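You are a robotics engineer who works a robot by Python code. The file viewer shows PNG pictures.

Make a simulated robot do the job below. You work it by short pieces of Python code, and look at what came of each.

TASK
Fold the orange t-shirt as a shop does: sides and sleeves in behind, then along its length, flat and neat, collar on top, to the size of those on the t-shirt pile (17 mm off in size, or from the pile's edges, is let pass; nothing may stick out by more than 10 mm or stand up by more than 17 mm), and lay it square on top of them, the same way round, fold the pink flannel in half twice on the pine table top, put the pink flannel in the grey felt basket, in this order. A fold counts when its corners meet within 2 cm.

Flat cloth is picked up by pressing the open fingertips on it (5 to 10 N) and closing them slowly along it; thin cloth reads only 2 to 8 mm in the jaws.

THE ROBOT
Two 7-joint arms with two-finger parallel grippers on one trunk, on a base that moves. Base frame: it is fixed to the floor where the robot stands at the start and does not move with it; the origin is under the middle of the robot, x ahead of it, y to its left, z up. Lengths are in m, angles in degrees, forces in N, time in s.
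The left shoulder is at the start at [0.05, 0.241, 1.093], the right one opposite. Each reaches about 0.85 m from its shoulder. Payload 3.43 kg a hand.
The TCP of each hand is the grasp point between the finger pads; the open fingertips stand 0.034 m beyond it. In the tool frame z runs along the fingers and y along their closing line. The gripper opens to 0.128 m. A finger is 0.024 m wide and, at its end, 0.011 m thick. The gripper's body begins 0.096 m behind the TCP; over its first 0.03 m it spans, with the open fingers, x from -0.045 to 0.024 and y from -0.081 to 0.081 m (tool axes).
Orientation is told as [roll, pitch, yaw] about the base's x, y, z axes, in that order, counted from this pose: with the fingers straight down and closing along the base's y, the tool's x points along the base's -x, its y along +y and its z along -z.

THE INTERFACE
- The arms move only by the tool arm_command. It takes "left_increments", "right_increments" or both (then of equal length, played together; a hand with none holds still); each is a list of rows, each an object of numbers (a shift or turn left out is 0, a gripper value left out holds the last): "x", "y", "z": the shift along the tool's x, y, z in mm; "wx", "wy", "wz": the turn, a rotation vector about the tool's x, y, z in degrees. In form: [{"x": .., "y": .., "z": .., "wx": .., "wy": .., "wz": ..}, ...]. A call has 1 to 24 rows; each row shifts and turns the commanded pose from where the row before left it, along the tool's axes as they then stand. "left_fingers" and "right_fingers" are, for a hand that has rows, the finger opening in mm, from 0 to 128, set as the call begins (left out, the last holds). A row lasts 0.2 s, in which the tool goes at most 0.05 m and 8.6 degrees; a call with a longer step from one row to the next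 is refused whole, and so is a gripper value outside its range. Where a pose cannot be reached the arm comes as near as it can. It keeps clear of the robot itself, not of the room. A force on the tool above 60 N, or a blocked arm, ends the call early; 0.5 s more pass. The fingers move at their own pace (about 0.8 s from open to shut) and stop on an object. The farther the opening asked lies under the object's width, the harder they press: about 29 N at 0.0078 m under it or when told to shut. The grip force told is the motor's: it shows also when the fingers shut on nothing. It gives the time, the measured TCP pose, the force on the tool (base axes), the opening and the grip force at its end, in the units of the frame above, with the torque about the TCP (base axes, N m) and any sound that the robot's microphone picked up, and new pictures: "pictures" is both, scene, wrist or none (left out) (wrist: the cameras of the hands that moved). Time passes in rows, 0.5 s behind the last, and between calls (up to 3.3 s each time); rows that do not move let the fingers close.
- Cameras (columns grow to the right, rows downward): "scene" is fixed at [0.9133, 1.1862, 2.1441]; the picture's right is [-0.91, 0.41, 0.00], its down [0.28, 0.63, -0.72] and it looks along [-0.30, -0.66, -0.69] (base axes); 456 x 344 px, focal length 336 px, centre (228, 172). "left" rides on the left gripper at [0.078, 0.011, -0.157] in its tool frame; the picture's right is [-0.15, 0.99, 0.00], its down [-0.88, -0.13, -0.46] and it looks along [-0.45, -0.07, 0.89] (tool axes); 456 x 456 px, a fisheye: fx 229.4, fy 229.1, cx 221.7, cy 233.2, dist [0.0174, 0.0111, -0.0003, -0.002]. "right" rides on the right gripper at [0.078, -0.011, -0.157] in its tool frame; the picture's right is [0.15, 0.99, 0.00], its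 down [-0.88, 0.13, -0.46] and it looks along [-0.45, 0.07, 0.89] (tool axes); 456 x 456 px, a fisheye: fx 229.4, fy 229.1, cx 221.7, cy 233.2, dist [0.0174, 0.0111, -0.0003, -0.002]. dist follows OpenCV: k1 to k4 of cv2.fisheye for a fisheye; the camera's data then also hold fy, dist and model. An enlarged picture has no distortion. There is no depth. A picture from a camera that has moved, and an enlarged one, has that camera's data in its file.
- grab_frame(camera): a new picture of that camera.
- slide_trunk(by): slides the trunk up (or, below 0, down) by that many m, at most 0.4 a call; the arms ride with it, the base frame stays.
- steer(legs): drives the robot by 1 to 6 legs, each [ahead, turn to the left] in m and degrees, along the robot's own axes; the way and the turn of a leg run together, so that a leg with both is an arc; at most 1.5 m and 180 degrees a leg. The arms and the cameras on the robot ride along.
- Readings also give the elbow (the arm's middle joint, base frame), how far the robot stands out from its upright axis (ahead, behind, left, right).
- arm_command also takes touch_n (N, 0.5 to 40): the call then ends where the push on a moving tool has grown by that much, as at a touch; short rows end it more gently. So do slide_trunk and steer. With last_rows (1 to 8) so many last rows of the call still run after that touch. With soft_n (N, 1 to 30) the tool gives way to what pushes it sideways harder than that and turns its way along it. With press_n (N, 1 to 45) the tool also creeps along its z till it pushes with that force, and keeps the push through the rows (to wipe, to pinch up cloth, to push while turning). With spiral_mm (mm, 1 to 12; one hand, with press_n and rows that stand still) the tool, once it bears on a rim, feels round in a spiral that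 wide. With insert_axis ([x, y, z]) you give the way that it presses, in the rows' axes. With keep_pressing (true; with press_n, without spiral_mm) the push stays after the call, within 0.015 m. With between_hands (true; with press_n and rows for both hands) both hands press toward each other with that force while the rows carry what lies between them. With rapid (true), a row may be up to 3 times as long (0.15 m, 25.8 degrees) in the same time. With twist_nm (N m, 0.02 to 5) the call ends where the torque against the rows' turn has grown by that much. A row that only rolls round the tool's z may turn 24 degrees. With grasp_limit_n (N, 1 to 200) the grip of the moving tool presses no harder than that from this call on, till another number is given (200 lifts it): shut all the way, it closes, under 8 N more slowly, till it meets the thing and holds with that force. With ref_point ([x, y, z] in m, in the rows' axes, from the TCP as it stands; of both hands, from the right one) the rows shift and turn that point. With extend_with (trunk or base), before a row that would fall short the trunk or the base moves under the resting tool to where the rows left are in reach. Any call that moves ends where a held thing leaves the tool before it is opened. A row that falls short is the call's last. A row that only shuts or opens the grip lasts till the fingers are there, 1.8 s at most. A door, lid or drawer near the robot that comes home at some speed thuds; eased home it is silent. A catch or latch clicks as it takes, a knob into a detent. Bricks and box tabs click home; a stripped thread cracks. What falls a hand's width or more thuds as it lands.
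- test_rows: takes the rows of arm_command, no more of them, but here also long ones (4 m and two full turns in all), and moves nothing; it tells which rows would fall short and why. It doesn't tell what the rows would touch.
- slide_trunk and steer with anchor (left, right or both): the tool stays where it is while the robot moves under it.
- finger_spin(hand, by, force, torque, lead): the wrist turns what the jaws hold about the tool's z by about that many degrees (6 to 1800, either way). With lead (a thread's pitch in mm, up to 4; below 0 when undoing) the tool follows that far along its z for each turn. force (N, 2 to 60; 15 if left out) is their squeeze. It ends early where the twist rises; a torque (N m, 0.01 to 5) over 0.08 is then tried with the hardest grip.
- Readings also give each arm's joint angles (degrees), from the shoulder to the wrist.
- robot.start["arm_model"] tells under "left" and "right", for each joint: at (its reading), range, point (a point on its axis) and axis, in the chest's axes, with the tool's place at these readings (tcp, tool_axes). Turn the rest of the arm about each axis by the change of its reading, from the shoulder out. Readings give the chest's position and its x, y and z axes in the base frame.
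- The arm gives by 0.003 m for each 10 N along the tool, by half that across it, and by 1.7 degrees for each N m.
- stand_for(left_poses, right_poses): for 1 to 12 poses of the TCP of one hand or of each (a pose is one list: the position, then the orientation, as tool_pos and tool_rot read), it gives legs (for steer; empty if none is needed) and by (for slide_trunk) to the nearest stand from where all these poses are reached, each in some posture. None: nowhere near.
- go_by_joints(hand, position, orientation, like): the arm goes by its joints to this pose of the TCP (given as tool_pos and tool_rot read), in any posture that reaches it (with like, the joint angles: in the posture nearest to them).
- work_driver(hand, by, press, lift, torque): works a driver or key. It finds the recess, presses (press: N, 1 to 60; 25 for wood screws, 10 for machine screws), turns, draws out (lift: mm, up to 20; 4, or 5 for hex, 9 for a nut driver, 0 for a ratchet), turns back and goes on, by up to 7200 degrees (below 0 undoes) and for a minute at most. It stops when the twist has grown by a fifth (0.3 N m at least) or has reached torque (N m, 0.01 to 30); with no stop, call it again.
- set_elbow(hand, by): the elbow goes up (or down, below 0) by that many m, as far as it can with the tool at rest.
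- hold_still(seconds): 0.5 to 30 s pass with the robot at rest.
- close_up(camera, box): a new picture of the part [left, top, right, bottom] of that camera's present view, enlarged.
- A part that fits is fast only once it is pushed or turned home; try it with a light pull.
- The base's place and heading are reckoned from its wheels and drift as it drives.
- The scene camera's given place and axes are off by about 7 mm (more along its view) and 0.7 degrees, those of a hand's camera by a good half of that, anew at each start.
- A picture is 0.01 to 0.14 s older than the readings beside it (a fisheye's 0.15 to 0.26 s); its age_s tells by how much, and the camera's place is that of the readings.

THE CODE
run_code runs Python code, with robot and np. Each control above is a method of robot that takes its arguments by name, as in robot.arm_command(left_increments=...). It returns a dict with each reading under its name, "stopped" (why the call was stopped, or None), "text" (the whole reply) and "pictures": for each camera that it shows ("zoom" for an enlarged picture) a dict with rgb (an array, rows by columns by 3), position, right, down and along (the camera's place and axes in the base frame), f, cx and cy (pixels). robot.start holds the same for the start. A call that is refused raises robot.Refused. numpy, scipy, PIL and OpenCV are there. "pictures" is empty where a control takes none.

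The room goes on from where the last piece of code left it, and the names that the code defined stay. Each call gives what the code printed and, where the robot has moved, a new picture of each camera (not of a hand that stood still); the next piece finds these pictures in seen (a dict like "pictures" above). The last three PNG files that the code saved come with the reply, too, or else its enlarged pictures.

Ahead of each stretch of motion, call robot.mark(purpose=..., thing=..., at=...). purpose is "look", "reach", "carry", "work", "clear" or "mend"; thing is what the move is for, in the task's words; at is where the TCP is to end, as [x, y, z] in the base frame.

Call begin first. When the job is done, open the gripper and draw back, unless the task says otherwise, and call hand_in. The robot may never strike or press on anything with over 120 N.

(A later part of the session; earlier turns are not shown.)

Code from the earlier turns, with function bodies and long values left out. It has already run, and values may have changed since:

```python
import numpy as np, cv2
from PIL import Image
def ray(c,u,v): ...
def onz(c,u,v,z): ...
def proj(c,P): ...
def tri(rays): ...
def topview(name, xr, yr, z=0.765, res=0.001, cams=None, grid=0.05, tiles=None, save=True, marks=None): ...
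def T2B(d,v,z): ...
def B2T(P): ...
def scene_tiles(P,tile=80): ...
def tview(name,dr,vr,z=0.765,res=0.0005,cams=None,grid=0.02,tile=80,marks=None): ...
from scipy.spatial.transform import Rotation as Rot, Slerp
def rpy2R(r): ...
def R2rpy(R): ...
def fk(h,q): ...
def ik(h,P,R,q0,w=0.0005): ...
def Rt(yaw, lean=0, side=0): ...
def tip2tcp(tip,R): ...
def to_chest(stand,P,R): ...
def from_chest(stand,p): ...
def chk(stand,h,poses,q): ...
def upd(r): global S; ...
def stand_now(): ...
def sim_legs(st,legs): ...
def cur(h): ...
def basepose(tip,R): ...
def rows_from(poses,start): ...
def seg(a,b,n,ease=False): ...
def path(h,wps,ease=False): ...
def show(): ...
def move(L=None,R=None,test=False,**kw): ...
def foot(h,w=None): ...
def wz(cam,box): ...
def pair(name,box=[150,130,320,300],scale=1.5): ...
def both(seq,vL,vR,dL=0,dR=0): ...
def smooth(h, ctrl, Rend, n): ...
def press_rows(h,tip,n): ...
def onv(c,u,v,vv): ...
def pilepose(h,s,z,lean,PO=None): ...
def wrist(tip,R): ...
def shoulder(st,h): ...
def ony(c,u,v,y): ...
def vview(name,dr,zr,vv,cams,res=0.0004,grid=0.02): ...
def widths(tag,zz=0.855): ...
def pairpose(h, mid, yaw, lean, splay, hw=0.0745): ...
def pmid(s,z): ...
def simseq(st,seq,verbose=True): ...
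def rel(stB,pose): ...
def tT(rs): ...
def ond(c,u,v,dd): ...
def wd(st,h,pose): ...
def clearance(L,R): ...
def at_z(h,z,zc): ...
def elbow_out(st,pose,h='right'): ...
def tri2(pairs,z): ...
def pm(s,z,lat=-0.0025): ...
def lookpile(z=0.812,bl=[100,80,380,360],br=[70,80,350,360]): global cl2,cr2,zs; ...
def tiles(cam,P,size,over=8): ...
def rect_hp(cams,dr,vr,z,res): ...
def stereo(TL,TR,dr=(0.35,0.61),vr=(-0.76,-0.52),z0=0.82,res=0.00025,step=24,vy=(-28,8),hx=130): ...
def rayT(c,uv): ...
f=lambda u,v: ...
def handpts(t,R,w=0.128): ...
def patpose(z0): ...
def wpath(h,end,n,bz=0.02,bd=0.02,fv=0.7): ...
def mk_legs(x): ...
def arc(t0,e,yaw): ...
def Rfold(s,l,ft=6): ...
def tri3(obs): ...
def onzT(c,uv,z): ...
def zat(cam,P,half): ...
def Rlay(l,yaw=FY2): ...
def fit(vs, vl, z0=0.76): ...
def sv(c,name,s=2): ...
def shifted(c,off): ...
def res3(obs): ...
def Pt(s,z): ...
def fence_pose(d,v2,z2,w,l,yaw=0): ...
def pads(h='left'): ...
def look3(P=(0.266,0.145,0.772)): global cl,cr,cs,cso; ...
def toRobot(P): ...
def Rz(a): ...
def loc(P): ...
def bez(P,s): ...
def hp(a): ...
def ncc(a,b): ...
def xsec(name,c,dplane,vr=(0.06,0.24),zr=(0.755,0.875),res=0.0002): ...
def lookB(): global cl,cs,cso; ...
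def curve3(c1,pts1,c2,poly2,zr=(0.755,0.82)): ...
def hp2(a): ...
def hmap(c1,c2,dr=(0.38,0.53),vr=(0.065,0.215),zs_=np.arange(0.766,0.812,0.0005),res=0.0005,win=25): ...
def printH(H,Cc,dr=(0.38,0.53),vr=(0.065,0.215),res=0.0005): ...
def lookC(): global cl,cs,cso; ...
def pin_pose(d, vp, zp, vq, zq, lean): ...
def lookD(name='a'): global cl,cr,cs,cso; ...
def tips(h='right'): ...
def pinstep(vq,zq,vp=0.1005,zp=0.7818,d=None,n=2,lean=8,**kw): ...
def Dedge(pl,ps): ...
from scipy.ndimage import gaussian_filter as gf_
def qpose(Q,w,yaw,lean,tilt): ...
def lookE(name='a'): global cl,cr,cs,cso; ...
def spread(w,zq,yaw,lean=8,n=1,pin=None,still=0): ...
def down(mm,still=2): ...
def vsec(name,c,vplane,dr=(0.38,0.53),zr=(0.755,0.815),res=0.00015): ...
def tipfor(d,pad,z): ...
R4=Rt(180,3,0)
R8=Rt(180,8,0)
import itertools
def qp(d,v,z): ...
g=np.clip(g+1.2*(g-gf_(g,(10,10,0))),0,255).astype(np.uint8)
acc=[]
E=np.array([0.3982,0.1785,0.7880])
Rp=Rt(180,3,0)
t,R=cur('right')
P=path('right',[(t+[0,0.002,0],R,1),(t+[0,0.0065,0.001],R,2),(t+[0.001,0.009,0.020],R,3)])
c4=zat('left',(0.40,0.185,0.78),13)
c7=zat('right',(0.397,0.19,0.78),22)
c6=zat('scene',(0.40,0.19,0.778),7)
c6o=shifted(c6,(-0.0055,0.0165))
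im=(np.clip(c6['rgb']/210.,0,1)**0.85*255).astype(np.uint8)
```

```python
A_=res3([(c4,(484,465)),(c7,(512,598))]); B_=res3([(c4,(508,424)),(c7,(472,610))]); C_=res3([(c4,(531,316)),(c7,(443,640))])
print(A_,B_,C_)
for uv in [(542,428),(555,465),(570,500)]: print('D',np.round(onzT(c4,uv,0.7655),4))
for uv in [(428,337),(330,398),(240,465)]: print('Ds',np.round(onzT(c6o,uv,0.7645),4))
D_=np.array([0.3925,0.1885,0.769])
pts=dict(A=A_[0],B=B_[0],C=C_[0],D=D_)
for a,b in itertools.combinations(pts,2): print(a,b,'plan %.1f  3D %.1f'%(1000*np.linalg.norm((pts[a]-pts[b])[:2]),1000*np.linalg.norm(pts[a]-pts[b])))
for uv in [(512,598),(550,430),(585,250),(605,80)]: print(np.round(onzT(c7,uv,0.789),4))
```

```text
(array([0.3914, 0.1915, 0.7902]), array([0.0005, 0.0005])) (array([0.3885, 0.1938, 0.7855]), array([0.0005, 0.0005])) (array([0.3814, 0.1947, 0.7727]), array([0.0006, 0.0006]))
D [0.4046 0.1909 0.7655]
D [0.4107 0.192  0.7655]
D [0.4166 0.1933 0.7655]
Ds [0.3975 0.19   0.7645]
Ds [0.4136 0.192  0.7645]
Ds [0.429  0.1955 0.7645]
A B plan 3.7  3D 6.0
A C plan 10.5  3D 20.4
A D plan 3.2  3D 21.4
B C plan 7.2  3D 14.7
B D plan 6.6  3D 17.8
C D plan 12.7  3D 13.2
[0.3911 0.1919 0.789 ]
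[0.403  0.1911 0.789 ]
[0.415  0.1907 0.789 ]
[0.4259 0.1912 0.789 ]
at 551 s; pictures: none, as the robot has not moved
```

```python
W=0.013
robot.mark(purpose='mend',thing='pink flannel',at=basepose(tipfor(0.398,0.2015,0.7735),R4)[0])
P=path('right',[(tipfor(0.3985,0.193,0.807),R4,2),(tipfor(0.3985,0.1985,0.796),R4,2),(tipfor(0.3975,0.2012,0.784),R4,2),(tipfor(0.3975,0.2012,0.7728),R4,3)]); P+=[P[-1]]*2
move(R=P,right_fingers=13); tips()
c4=zat('left',(0.40,0.185,0.78),13); sv(c4,'a_l')
t,R=cur('right'); E=np.array([0.420,0.180,0.838])
robot.mark(purpose='clear',thing='pink flannel',at=basepose(E,R8)[0])
P=path('right',[(t+[0,0,0.012],R,2)])
sl=Slerp([0,1],Rot.from_matrix([R,R8]))
for s_,p_ in [(0.1,t+[0.001,-0.001,0.027]),(0.4,t+[0.007,-0.008,0.045])]:
    P.append((p_,sl(s_).as_matrix()))
move(R=P)
P=smooth('right',[np.array([0.414,0.190,0.834]),E],R8,3)
move(R=P,right_fingers=60); tips()
c4=zat('left',(0.40,0.185,0.78),13); sv(c4,'b_l')
c7=zat('right',(0.397,0.19,0.78),16); sv(c7,'b_r')
c6=zat('scene',(0.40,0.19,0.778),7); c6o=shifted(c6,(-0.0055,0.0165)); im=(np.clip(c6['rgb']/210.,0,1)**0.85*255).astype(np.uint8); Image.fromarray(im).resize((912,688),Image.LANCZOS).save('b_s.png')
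```

```text
["right joints allow a turn about the tool's z of: [300.0, -40.0]", 'stops so far: 1']
left tip [0.262  0.2504 0.9551] rpy [-17.5 -15.3   5. ] w 0.1096 gf 0.1 F [-0.6, -0.7, 1.9] q [85.9, 0.4, -81.5, 62.1, 89.7, -73.6, 28.9] elb [-0.088  0.443  1.177]
right tip [0.3976 0.2069 0.7742] rpy [  0.2   3.  179.8] w 0.013 gf 0.4 F [0.5, -0.1, 4.7] q [71.1, 18.0, -78.0, 38.5, 71.6, -78.2, -125.2] elb [ 0.196 -0.019  1.103]
stand [-0.262  0.058 33.9    1.196] clock 553.2
pads [0.3976 0.2004 0.7743] [0.3976 0.2134 0.7742]
["right joints allow a turn about the tool's z of: [300.0, -50.0]", 'stops so far: 1']
left tip [0.2622 0.2504 0.955 ] rpy [-17.5 -15.2   5. ] w 0.1096 gf 0.0 F [-0.6, -0.7, 1.9] q [86.0, 0.4, -81.5, 62.1, 89.8, -73.7, 28.9] elb [-0.088  0.443  1.177]
right tip [0.4044 0.1984 0.8174] rpy [  0.    4.9 179.8] w 0.013 gf 0.0 F [-0.7, 0.0, -0.1] q [75.1, 23.8, -80.4, 48.9, 73.2, -81.2, -120.6] elb [ 0.21  -0.045  1.124]
stand [-0.262  0.058 33.9    1.196] clock 554.5
["right joints allow a turn about the tool's z of: [300.0, -50.0]", 'stops so far: 1']
left tip [0.2622 0.2504 0.9549] rpy [-17.5 -15.2   5. ] w 0.1096 gf 0.2 F [-0.6, -1.1, 1.9] q [86.0, 0.4, -81.5, 62.1, 89.7, -73.7, 28.9] elb [-0.088  0.443  1.177]
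right tip [0.4199 0.1803 0.8379] rpy [1.0e-01 8.0e+00 1.8e+02] w 0.0599 gf 0.0 F [-0.4, -1.2, 0.3] q [76.3, 28.3, -80.3, 54.9, 71.3, -81.7, -119.2] elb [ 0.216 -0.068  1.132]
stand [-0.262  0.058 33.9    1.196] clock 555.6
pads [0.4199 0.1504 0.838 ] [0.4199 0.2103 0.8379]
at 556 s; pictures: scene, right, b_l.png, b_r.png, b_s.png
```

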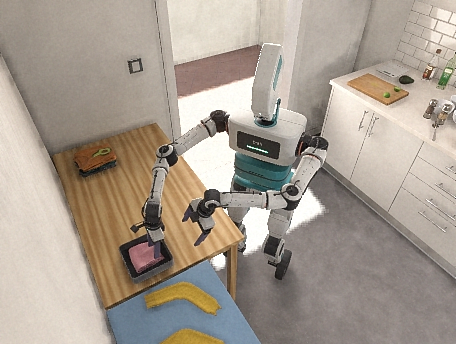

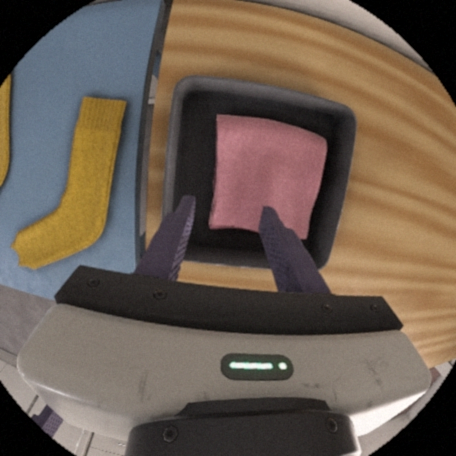

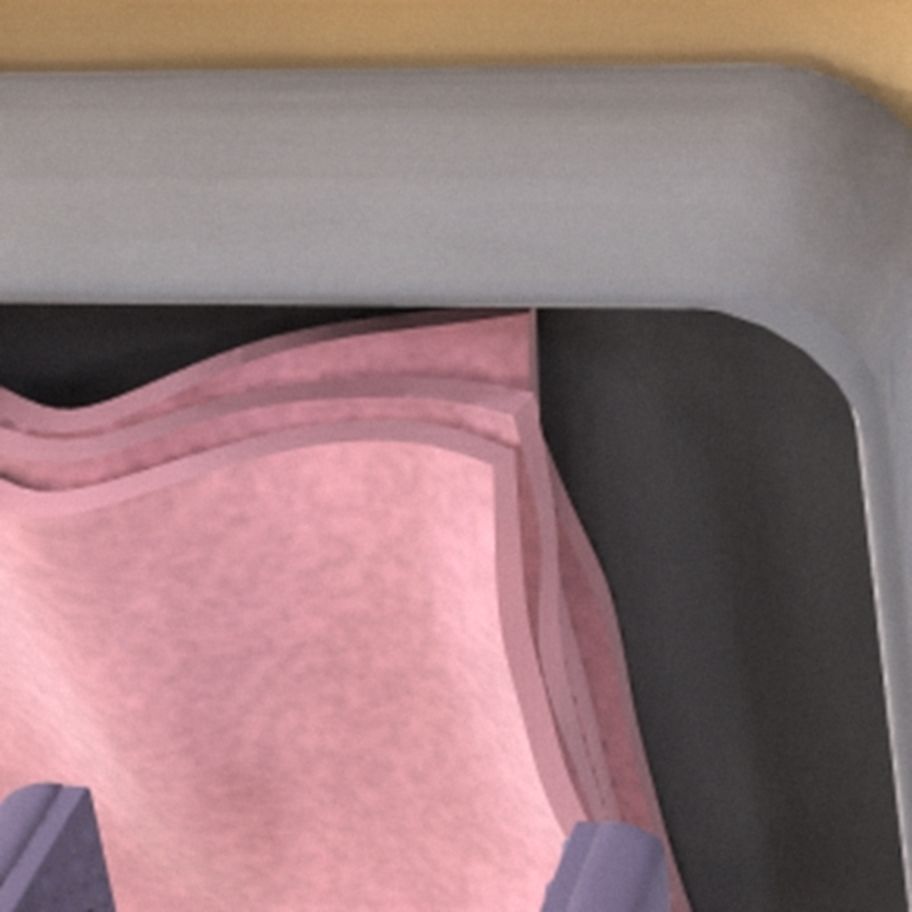

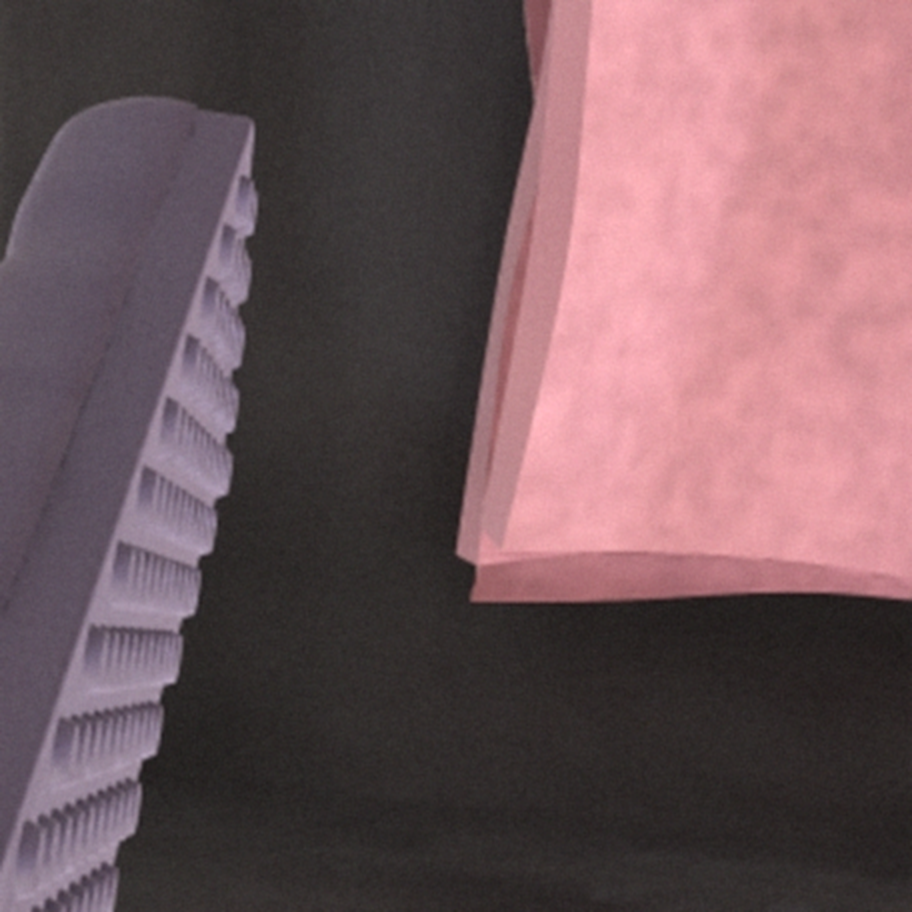

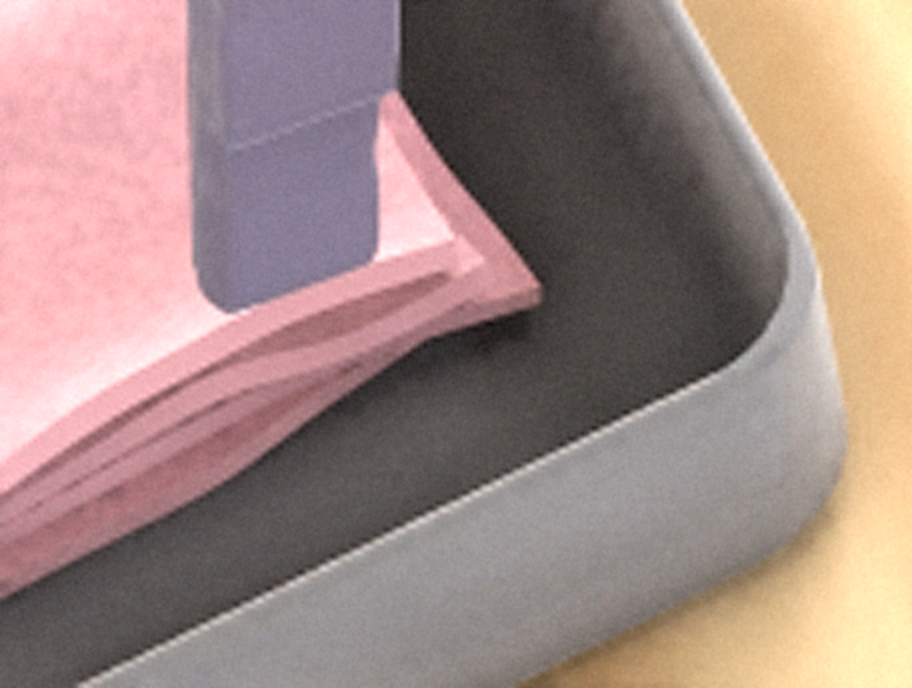

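```python
A_=res3([(c4,(494,465)),(c7,(502,548))]); B_=res3([(c4,(516,414)),(c7,(475,564))]); C_=res3([(c4,(529,316)),(c7,(471,600))])
print(A_,B_,C_)
print('scene',res3([(c4,(494,465)),(c6o,(456,238))]),res3([(c4,(516,414)),(c6o,(484,262))]),res3([(c4,(529,316)),(c6o,(541,286))]))
for uv in [(541,428),(560,478),(585,535)]: print('D',np.round(onzT(c4,uv,0.7655),4))
for uv in [(430,338),(330,400),(240,467)]: print('Ds',np.round(onzT(c6o,uv,0.7645),4))
D_=np.array([0.3925,0.1885,0.769])
pts=dict(A=A_[0],B=B_[0],C=C_[0],D=D_)
for a,b in itertools.combinations(pts,2): print(a,b,'plan %.1f  3D %.1f'%(1000*np.linalg.norm((pts[a]-pts[b])[:2]),1000*np.linalg.norm(pts[a]-pts[b])))
vsec('b_v',shifted(zat('scene',(0.43,0.19,0.778),10),(-0.0055,0.0165)),0.192,dr=(0.375,0.48),res=0.00011)
```

```text
(array([0.3928, 0.1918, 0.7882]), array([0.0001, 0.0001])) (array([0.3894, 0.1936, 0.7822]), array([0.0001, 0.0001])) (array([0.3826, 0.1933, 0.7708]), array([0.0001, 0.0001]))
scene (array([0.391 , 0.1928, 0.79  ]), array([0.0005, 0.0005])) (array([0.3881, 0.1943, 0.7833]), array([0.0005, 0.0005])) (array([0.3812, 0.1945, 0.772 ]), array([0.0009, 0.0009]))
D [0.4045 0.1908 0.7655]
D [0.4128 0.1924 0.7655]
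D [0.4224 0.1948 0.7655]
Ds [0.3973 0.1903 0.7645]
Ds [0.4137 0.1923 0.7645]
Ds [0.4291 0.1958 0.7645]
A B plan 3.8  3D 7.1
A C plan 10.3  3D 20.2
A D plan 3.3  3D 19.5
B C plan 6.8  3D 13.3
B D plan 6.0  3D 14.5
C D plan 11.0  3D 11.1
at 556 s; pictures: b_v.png
```

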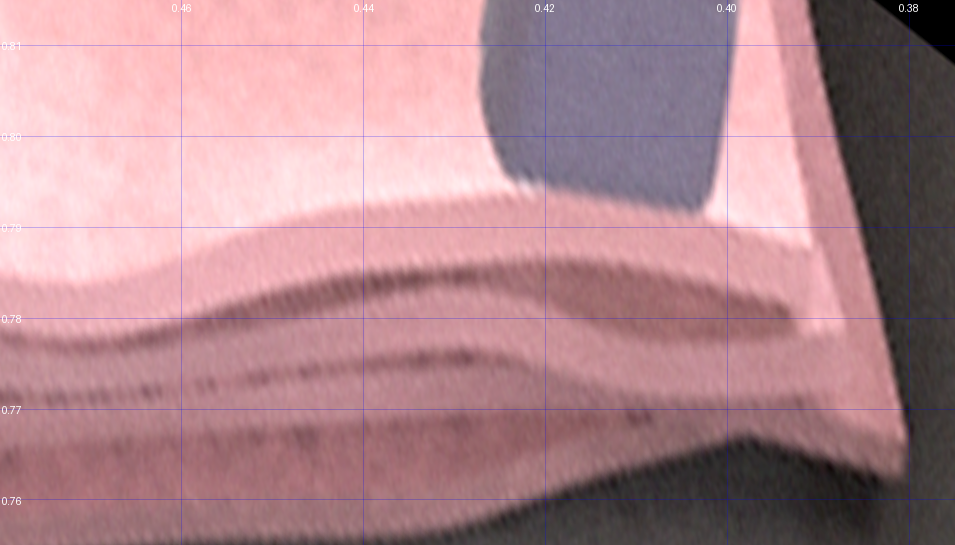

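```python
R5=Rt(180,5,0)
robot.mark(purpose='mend',thing='pink flannel',at=basepose(tipfor(0.416,0.2018,0.776),R5)[0])
P=smooth('right',[np.array([0.418,0.186,0.834]),tipfor(0.417,0.198,0.824),tipfor(0.417,0.1985,0.800)],R5,5)
P+=seg(P[-1],(tipfor(0.4165,0.2015,0.786),R5),2)
P+=seg(P[-1],(tipfor(0.4165,0.2018,0.7748),R5),3); P+=[P[-1]]*2
move(R=P,right_fingers=13); tips()
t,R=cur('right'); E=np.array([0.420,0.180,0.838])
robot.mark(purpose='clear',thing='pink flannel',at=basepose(E,R8)[0])
P=path('right',[(t+[0,0,0.012],R,2)])
sl=Slerp([0,1],Rot.from_matrix([R,R8]))
for s_,p_ in [(0.1,t+[0.0,-0.001,0.027]),(0.4,t+[0.001,-0.008,0.044])]:
    P.append((p_,sl(s_).as_matrix()))
move(R=P)
P=smooth('right',[np.array([0.419,0.190,0.834]),E],R8,3)
move(R=P,right_fingers=60); tips()
c4=zat('left',(0.40,0.185,0.78),13); sv(c4,'b_l')
c7=zat('right',(0.397,0.19,0.78),16); sv(c7,'b_r')
c6=zat('scene',(0.40,0.19,0.778),7); c6o=shifted(c6,(-0.0055,0.0165)); im=(np.clip(c6['rgb']/210.,0,1)**0.85*255).astype(np.uint8); Image.fromarray(im).resize((912,688),Image.LANCZOS).save('b_s.png')
```

```text
["right joints allow a turn about the tool's z of: [300.0, -40.0]", 'stops so far: 1']
left tip [0.2621 0.2504 0.9551] rpy [-17.5 -15.3   5. ] w 0.1096 gf 0.1 F [-0.5, -1.0, 1.9] q [86.0, 0.4, -81.5, 62.1, 89.7, -73.7, 28.9] elb [-0.088  0.443  1.177]
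right tip [0.4166 0.2087 0.7765] rpy [ -0.2   4.9 180. ] w 0.0128 gf 0.4 F [-0.8, -1.1, 3.6] q [72.3, 16.0, -79.1, 33.2, 71.9, -75.8, -128.3] elb [ 0.193 -0.008  1.107]
stand [-0.262  0.058 33.9    1.196] clock 558.1
pads [0.4166 0.2023 0.7765] [0.4166 0.2151 0.7765]
["right joints allow a turn about the tool's z of: [300.0, -50.0]", 'stops so far: 1']
left tip [0.2621 0.2504 0.955 ] rpy [-17.5 -15.2   5. ] w 0.1096 gf 0.0 F [-0.1, -1.0, 1.3] q [86.0, 0.4, -81.5, 62.1, 89.8, -73.7, 28.9] elb [-0.088  0.443  1.177]
right tip [0.4171 0.2006 0.819 ] rpy [-1.000e-01  6.300e+00 -1.799e+02] w 0.0128 gf 0.1 F [-0.1, -1.1, -0.1] q [74.8, 22.4, -78.5, 45.7, 70.8, -80.7, -122.8] elb [ 0.208 -0.039  1.123]
stand [-0.262  0.058 33.9    1.196] clock 559.4
["right joints allow a turn about the tool's z of: [300.0, -50.0]", 'stops so far: 1']
left tip [0.2621 0.2504 0.955 ] rpy [-17.5 -15.2   5. ] w 0.1096 gf 0.0 F [-0.1, -0.9, 1.2] q [86.0, 0.4, -81.5, 62.1, 89.8, -73.7, 29.0] elb [-0.088  0.443  1.177]
right tip [0.4208 0.1799 0.8378] rpy [ 1.000e-01  7.800e+00 -1.799e+02] w 0.0601 gf 0.1 F [-0.5, -0.1, 0.9] q [76.6, 28.2, -80.8, 54.3, 72.0, -81.6, -119.6] elb [ 0.216 -0.068  1.133]
stand [-0.262  0.058 33.9    1.195] clock 560.5
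pads [0.4208 0.1499 0.8379] [0.4207 0.21   0.8378]
at 561 s; pictures: scene, b_l.png, b_r.png, b_s.png
```

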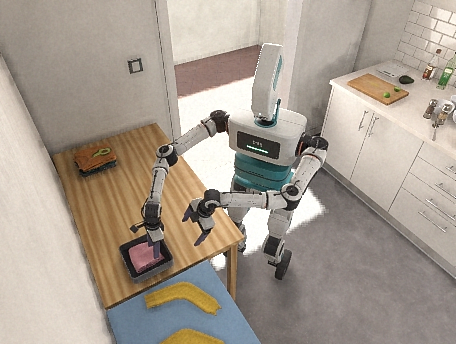

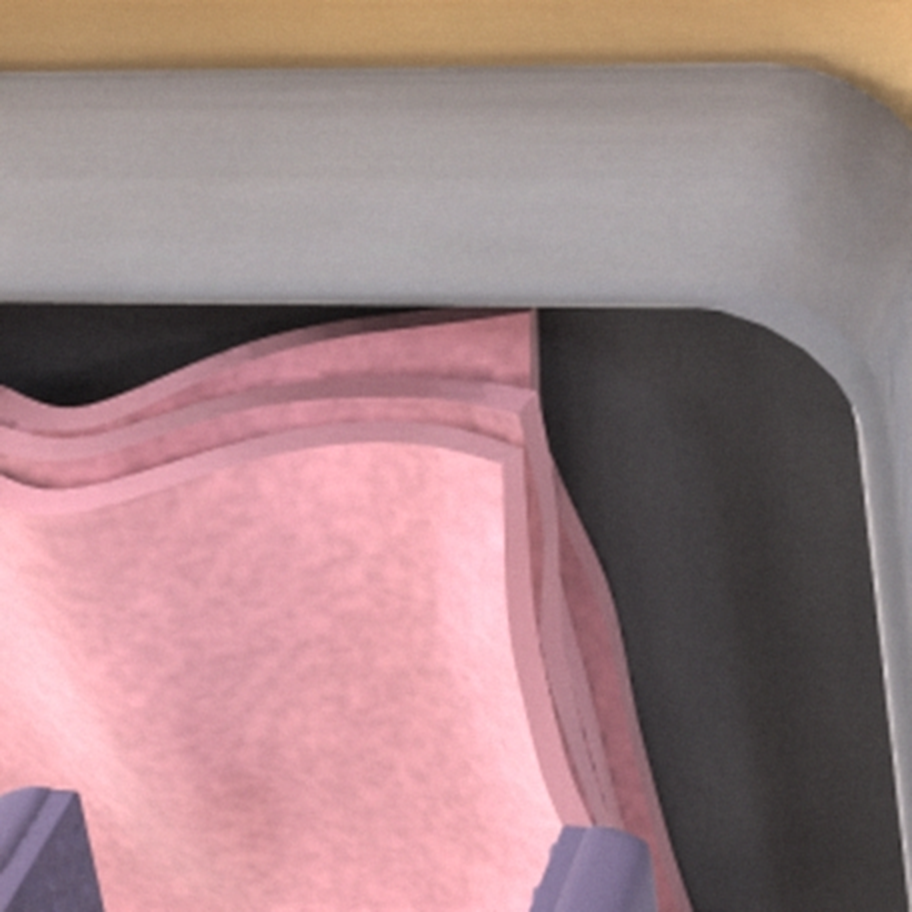

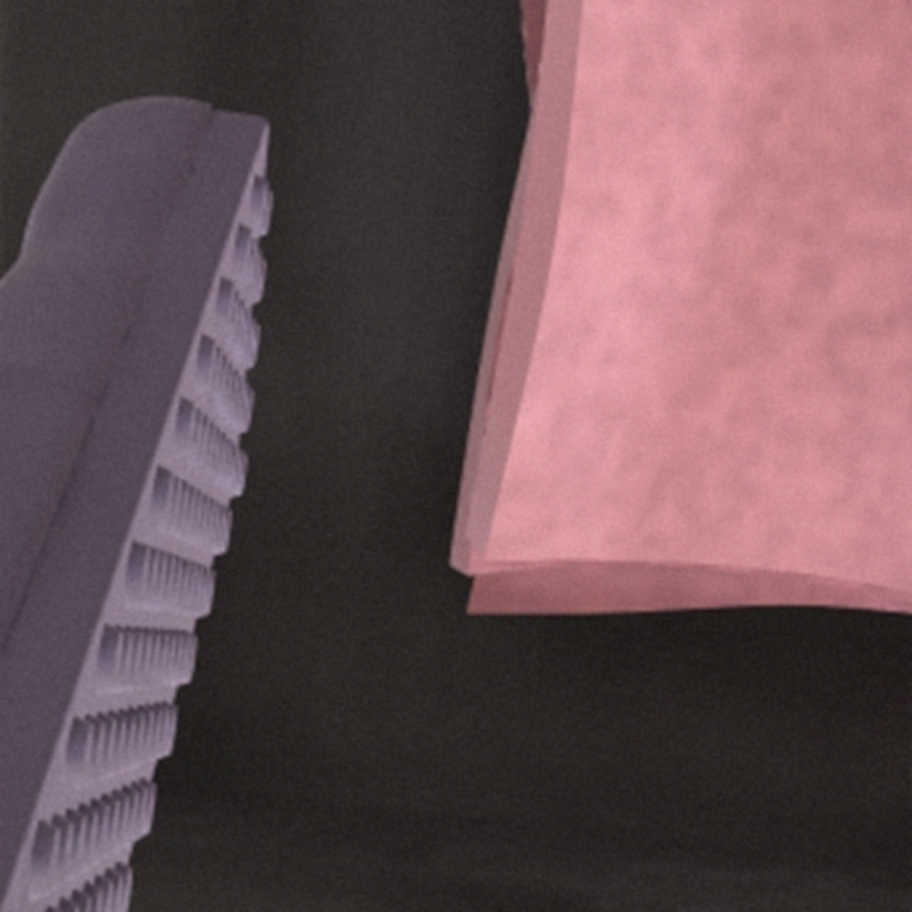

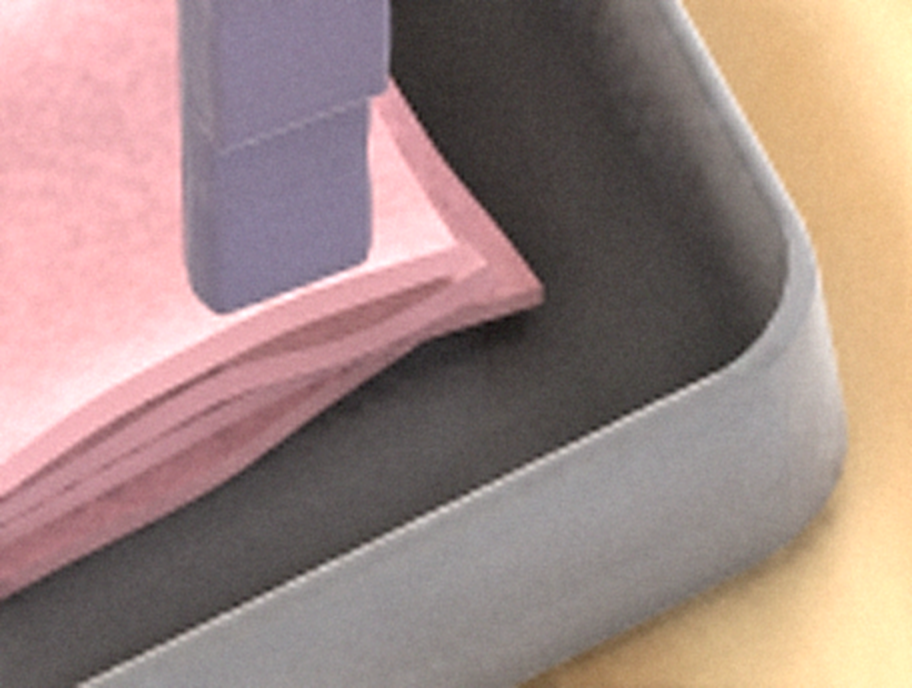

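```python
A_=res3([(c4,(503,463)),(c7,(486,560))]); B_=res3([(c4,(518,412)),(c7,(470,576))]); C_=res3([(c4,(529,316)),(c7,(467,613))])
print(A_,B_,C_)
pts=dict(A=A_[0],B=B_[0],C=C_[0],D=D_)
for a,b in itertools.combinations(pts,2): print(a,b,'plan %.1f  3D %.1f'%(1000*np.linalg.norm((pts[a]-pts[b])[:2]),1000*np.linalg.norm(pts[a]-pts[b])))
# way back
ER=np.array([0.27,0.00,0.98]); RR=Rt(180,12,0)
EL=np.array([0.15,0.33,1.00]); RL=Rt(0,16,-8)
PR=smooth('right',[(0.41,0.16,0.90),(0.35,0.08,0.97),ER],RR,9)
PL=smooth('left',[(0.22,0.28,0.985),EL],RL,9)
print(clearance(PL,PR)); print(wd(stand_now(),'right',(ER,RR)),wd(stand_now(),'left',(EL,RL)))
move(L=PL,R=PR,test=True)
```

```text
(array([0.3923, 0.1934, 0.7887]), array([0.0003, 0.0003])) (array([0.3889, 0.1944, 0.7827]), array([0.0004, 0.0004])) (array([0.3821, 0.1941, 0.7718]), array([0.0004, 0.0004]))
A B plan 3.5  3D 7.0
A C plan 10.2  3D 19.8
A D plan 4.9  3D 20.3
B C plan 6.8  3D 12.9
B D plan 6.9  3D 15.3
C D plan 11.8  3D 12.1
[0.059, 0.064, 0.07, 0.088, 0.089, 0.107, 0.134, 0.164, 0.184]
0.32438698786741105 0.44203624404581826
every row is in reach
at 561 s; pictures: scene
```

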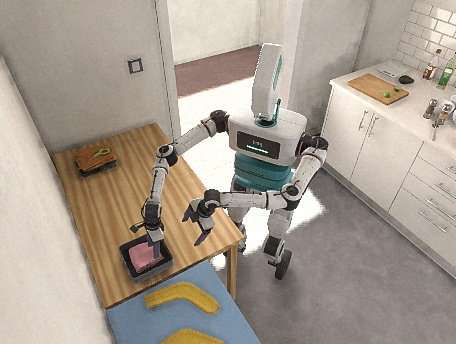

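```python
ER=np.array([0.31,0.03,0.98]); EL=np.array([0.17,0.32,1.00])
PR=smooth('right',[(0.41,0.16,0.90),(0.36,0.09,0.97),ER],RR,8)
PL=smooth('left',[(0.22,0.28,0.985),EL],RL,8)
print(clearance(PL,PR))
robot.mark(purpose='clear',thing='pink flannel',at=basepose(ER,RR)[0])
move(L=PL,R=PR,right_fingers=110)
cs=zat('scene',(0.45,0.15,0.78),36); sv(cs,'z_basket')
cp=wz('scene',[66,138,126,183]); sv(cp,'z_pile')
cr=zat('right',(0.45,0.15,0.78),75); sv(cr,'z_right')
```

```text
[0.06, 0.064, 0.072, 0.086, 0.091, 0.109, 0.133, 0.152]
["left joints allow a turn about the tool's z of: [210.0, -130.0]", "right joints allow a turn about the tool's z of: [270.0, -70.0]", 'stops so far: 1']
left tip [0.1699 0.32   0.9998] rpy [ -8.5 -15.9   2. ] w 0.1096 gf 0.0 F [1.5, -0.2, 1.1] q [92.2, 19.2, -82.1, 90.2, 88.8, -81.0, 38.2] elb [-0.153  0.522  1.211]
right tip [0.3092 0.0302 0.9801] rpy [-1.00e-01  1.22e+01 -1.80e+02] w 0.1098 gf 0.0 F [0.2, 0.1, 0.3] q [84.3, 65.2, -74.1, 113.2, 79.9, -98.7, -100.2] elb [ 0.19  -0.259  1.187]
stand [-0.262  0.058 33.9    1.196] clock 562.6
at 563 s; pictures: scene, right, left, z_basket.png, z_pile.png, z_right.png
```

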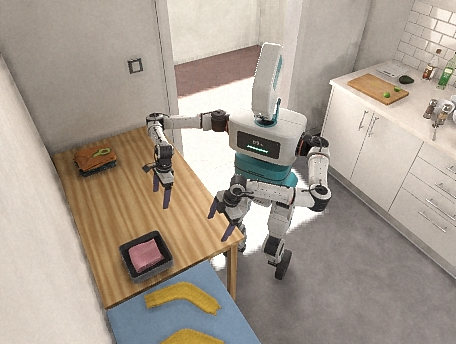

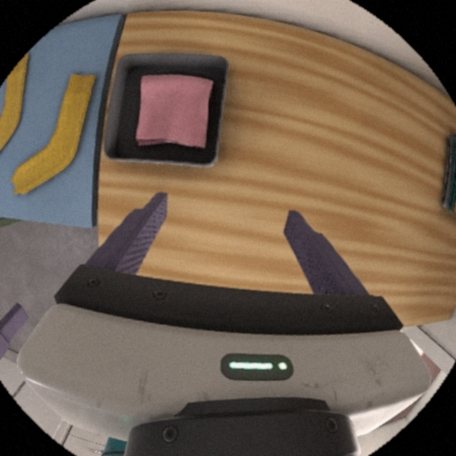

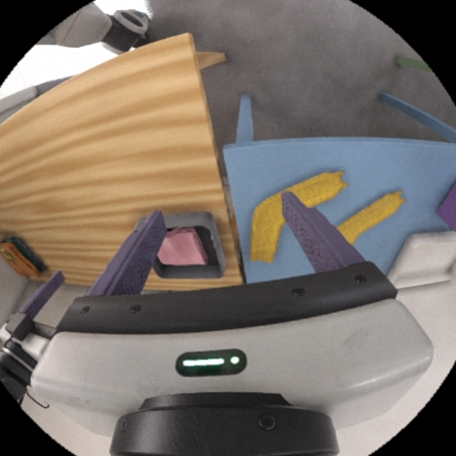

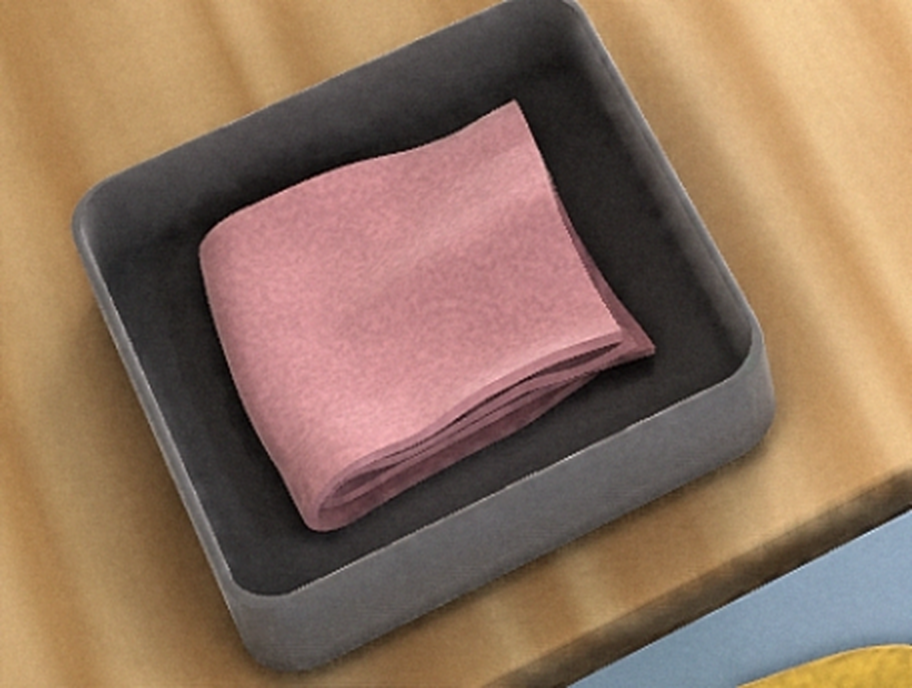

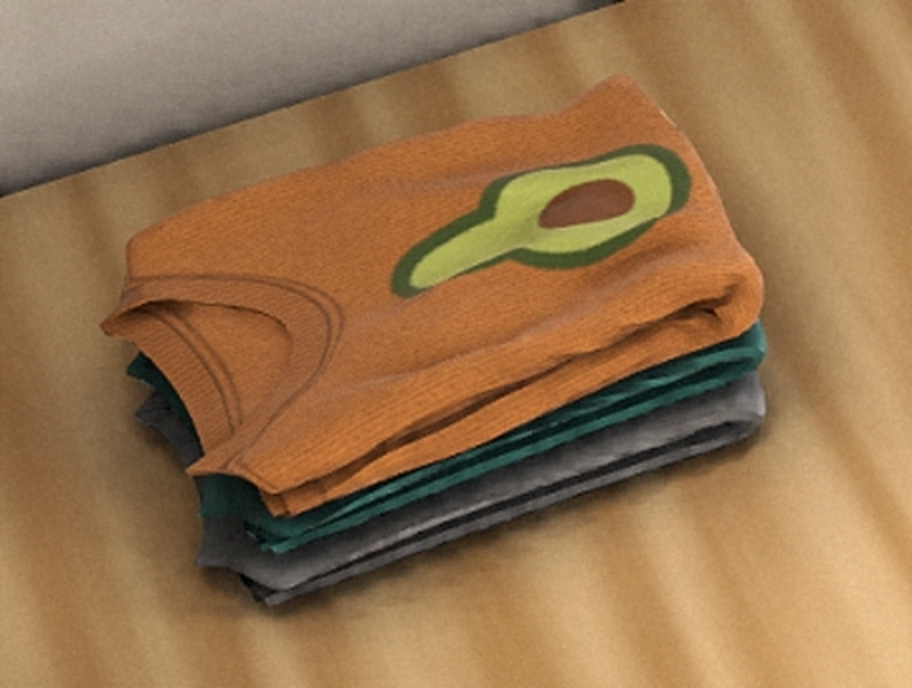

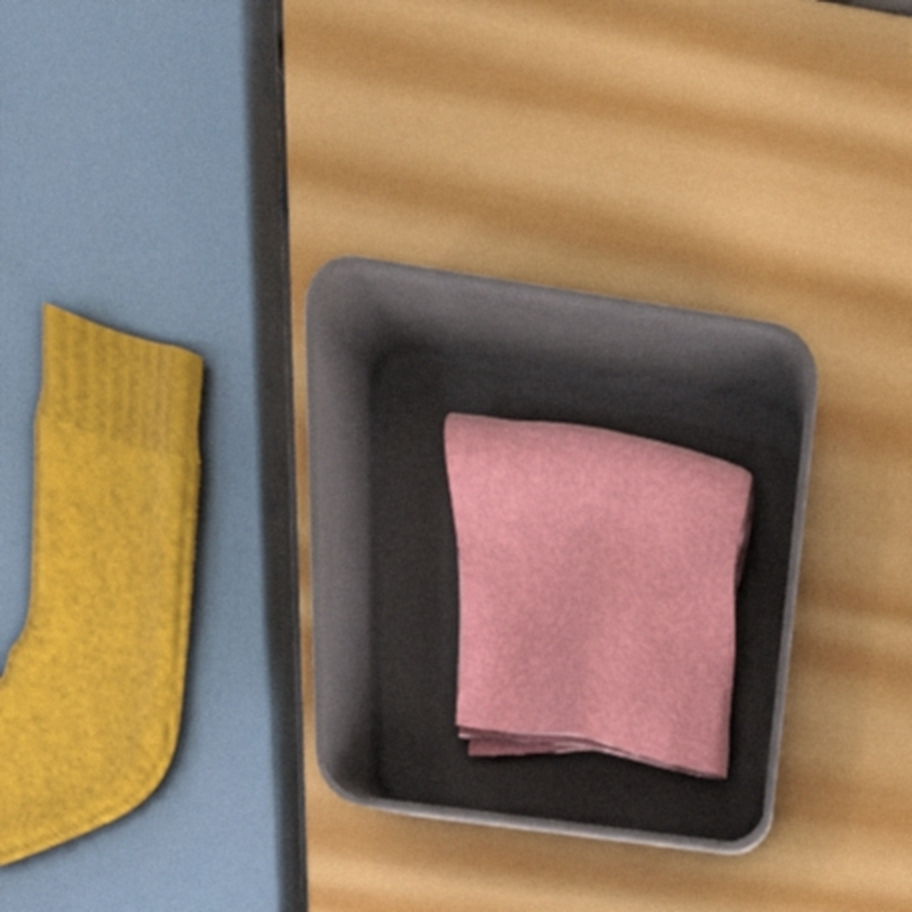

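Request:
hand_in()

```text
Handed in.
```

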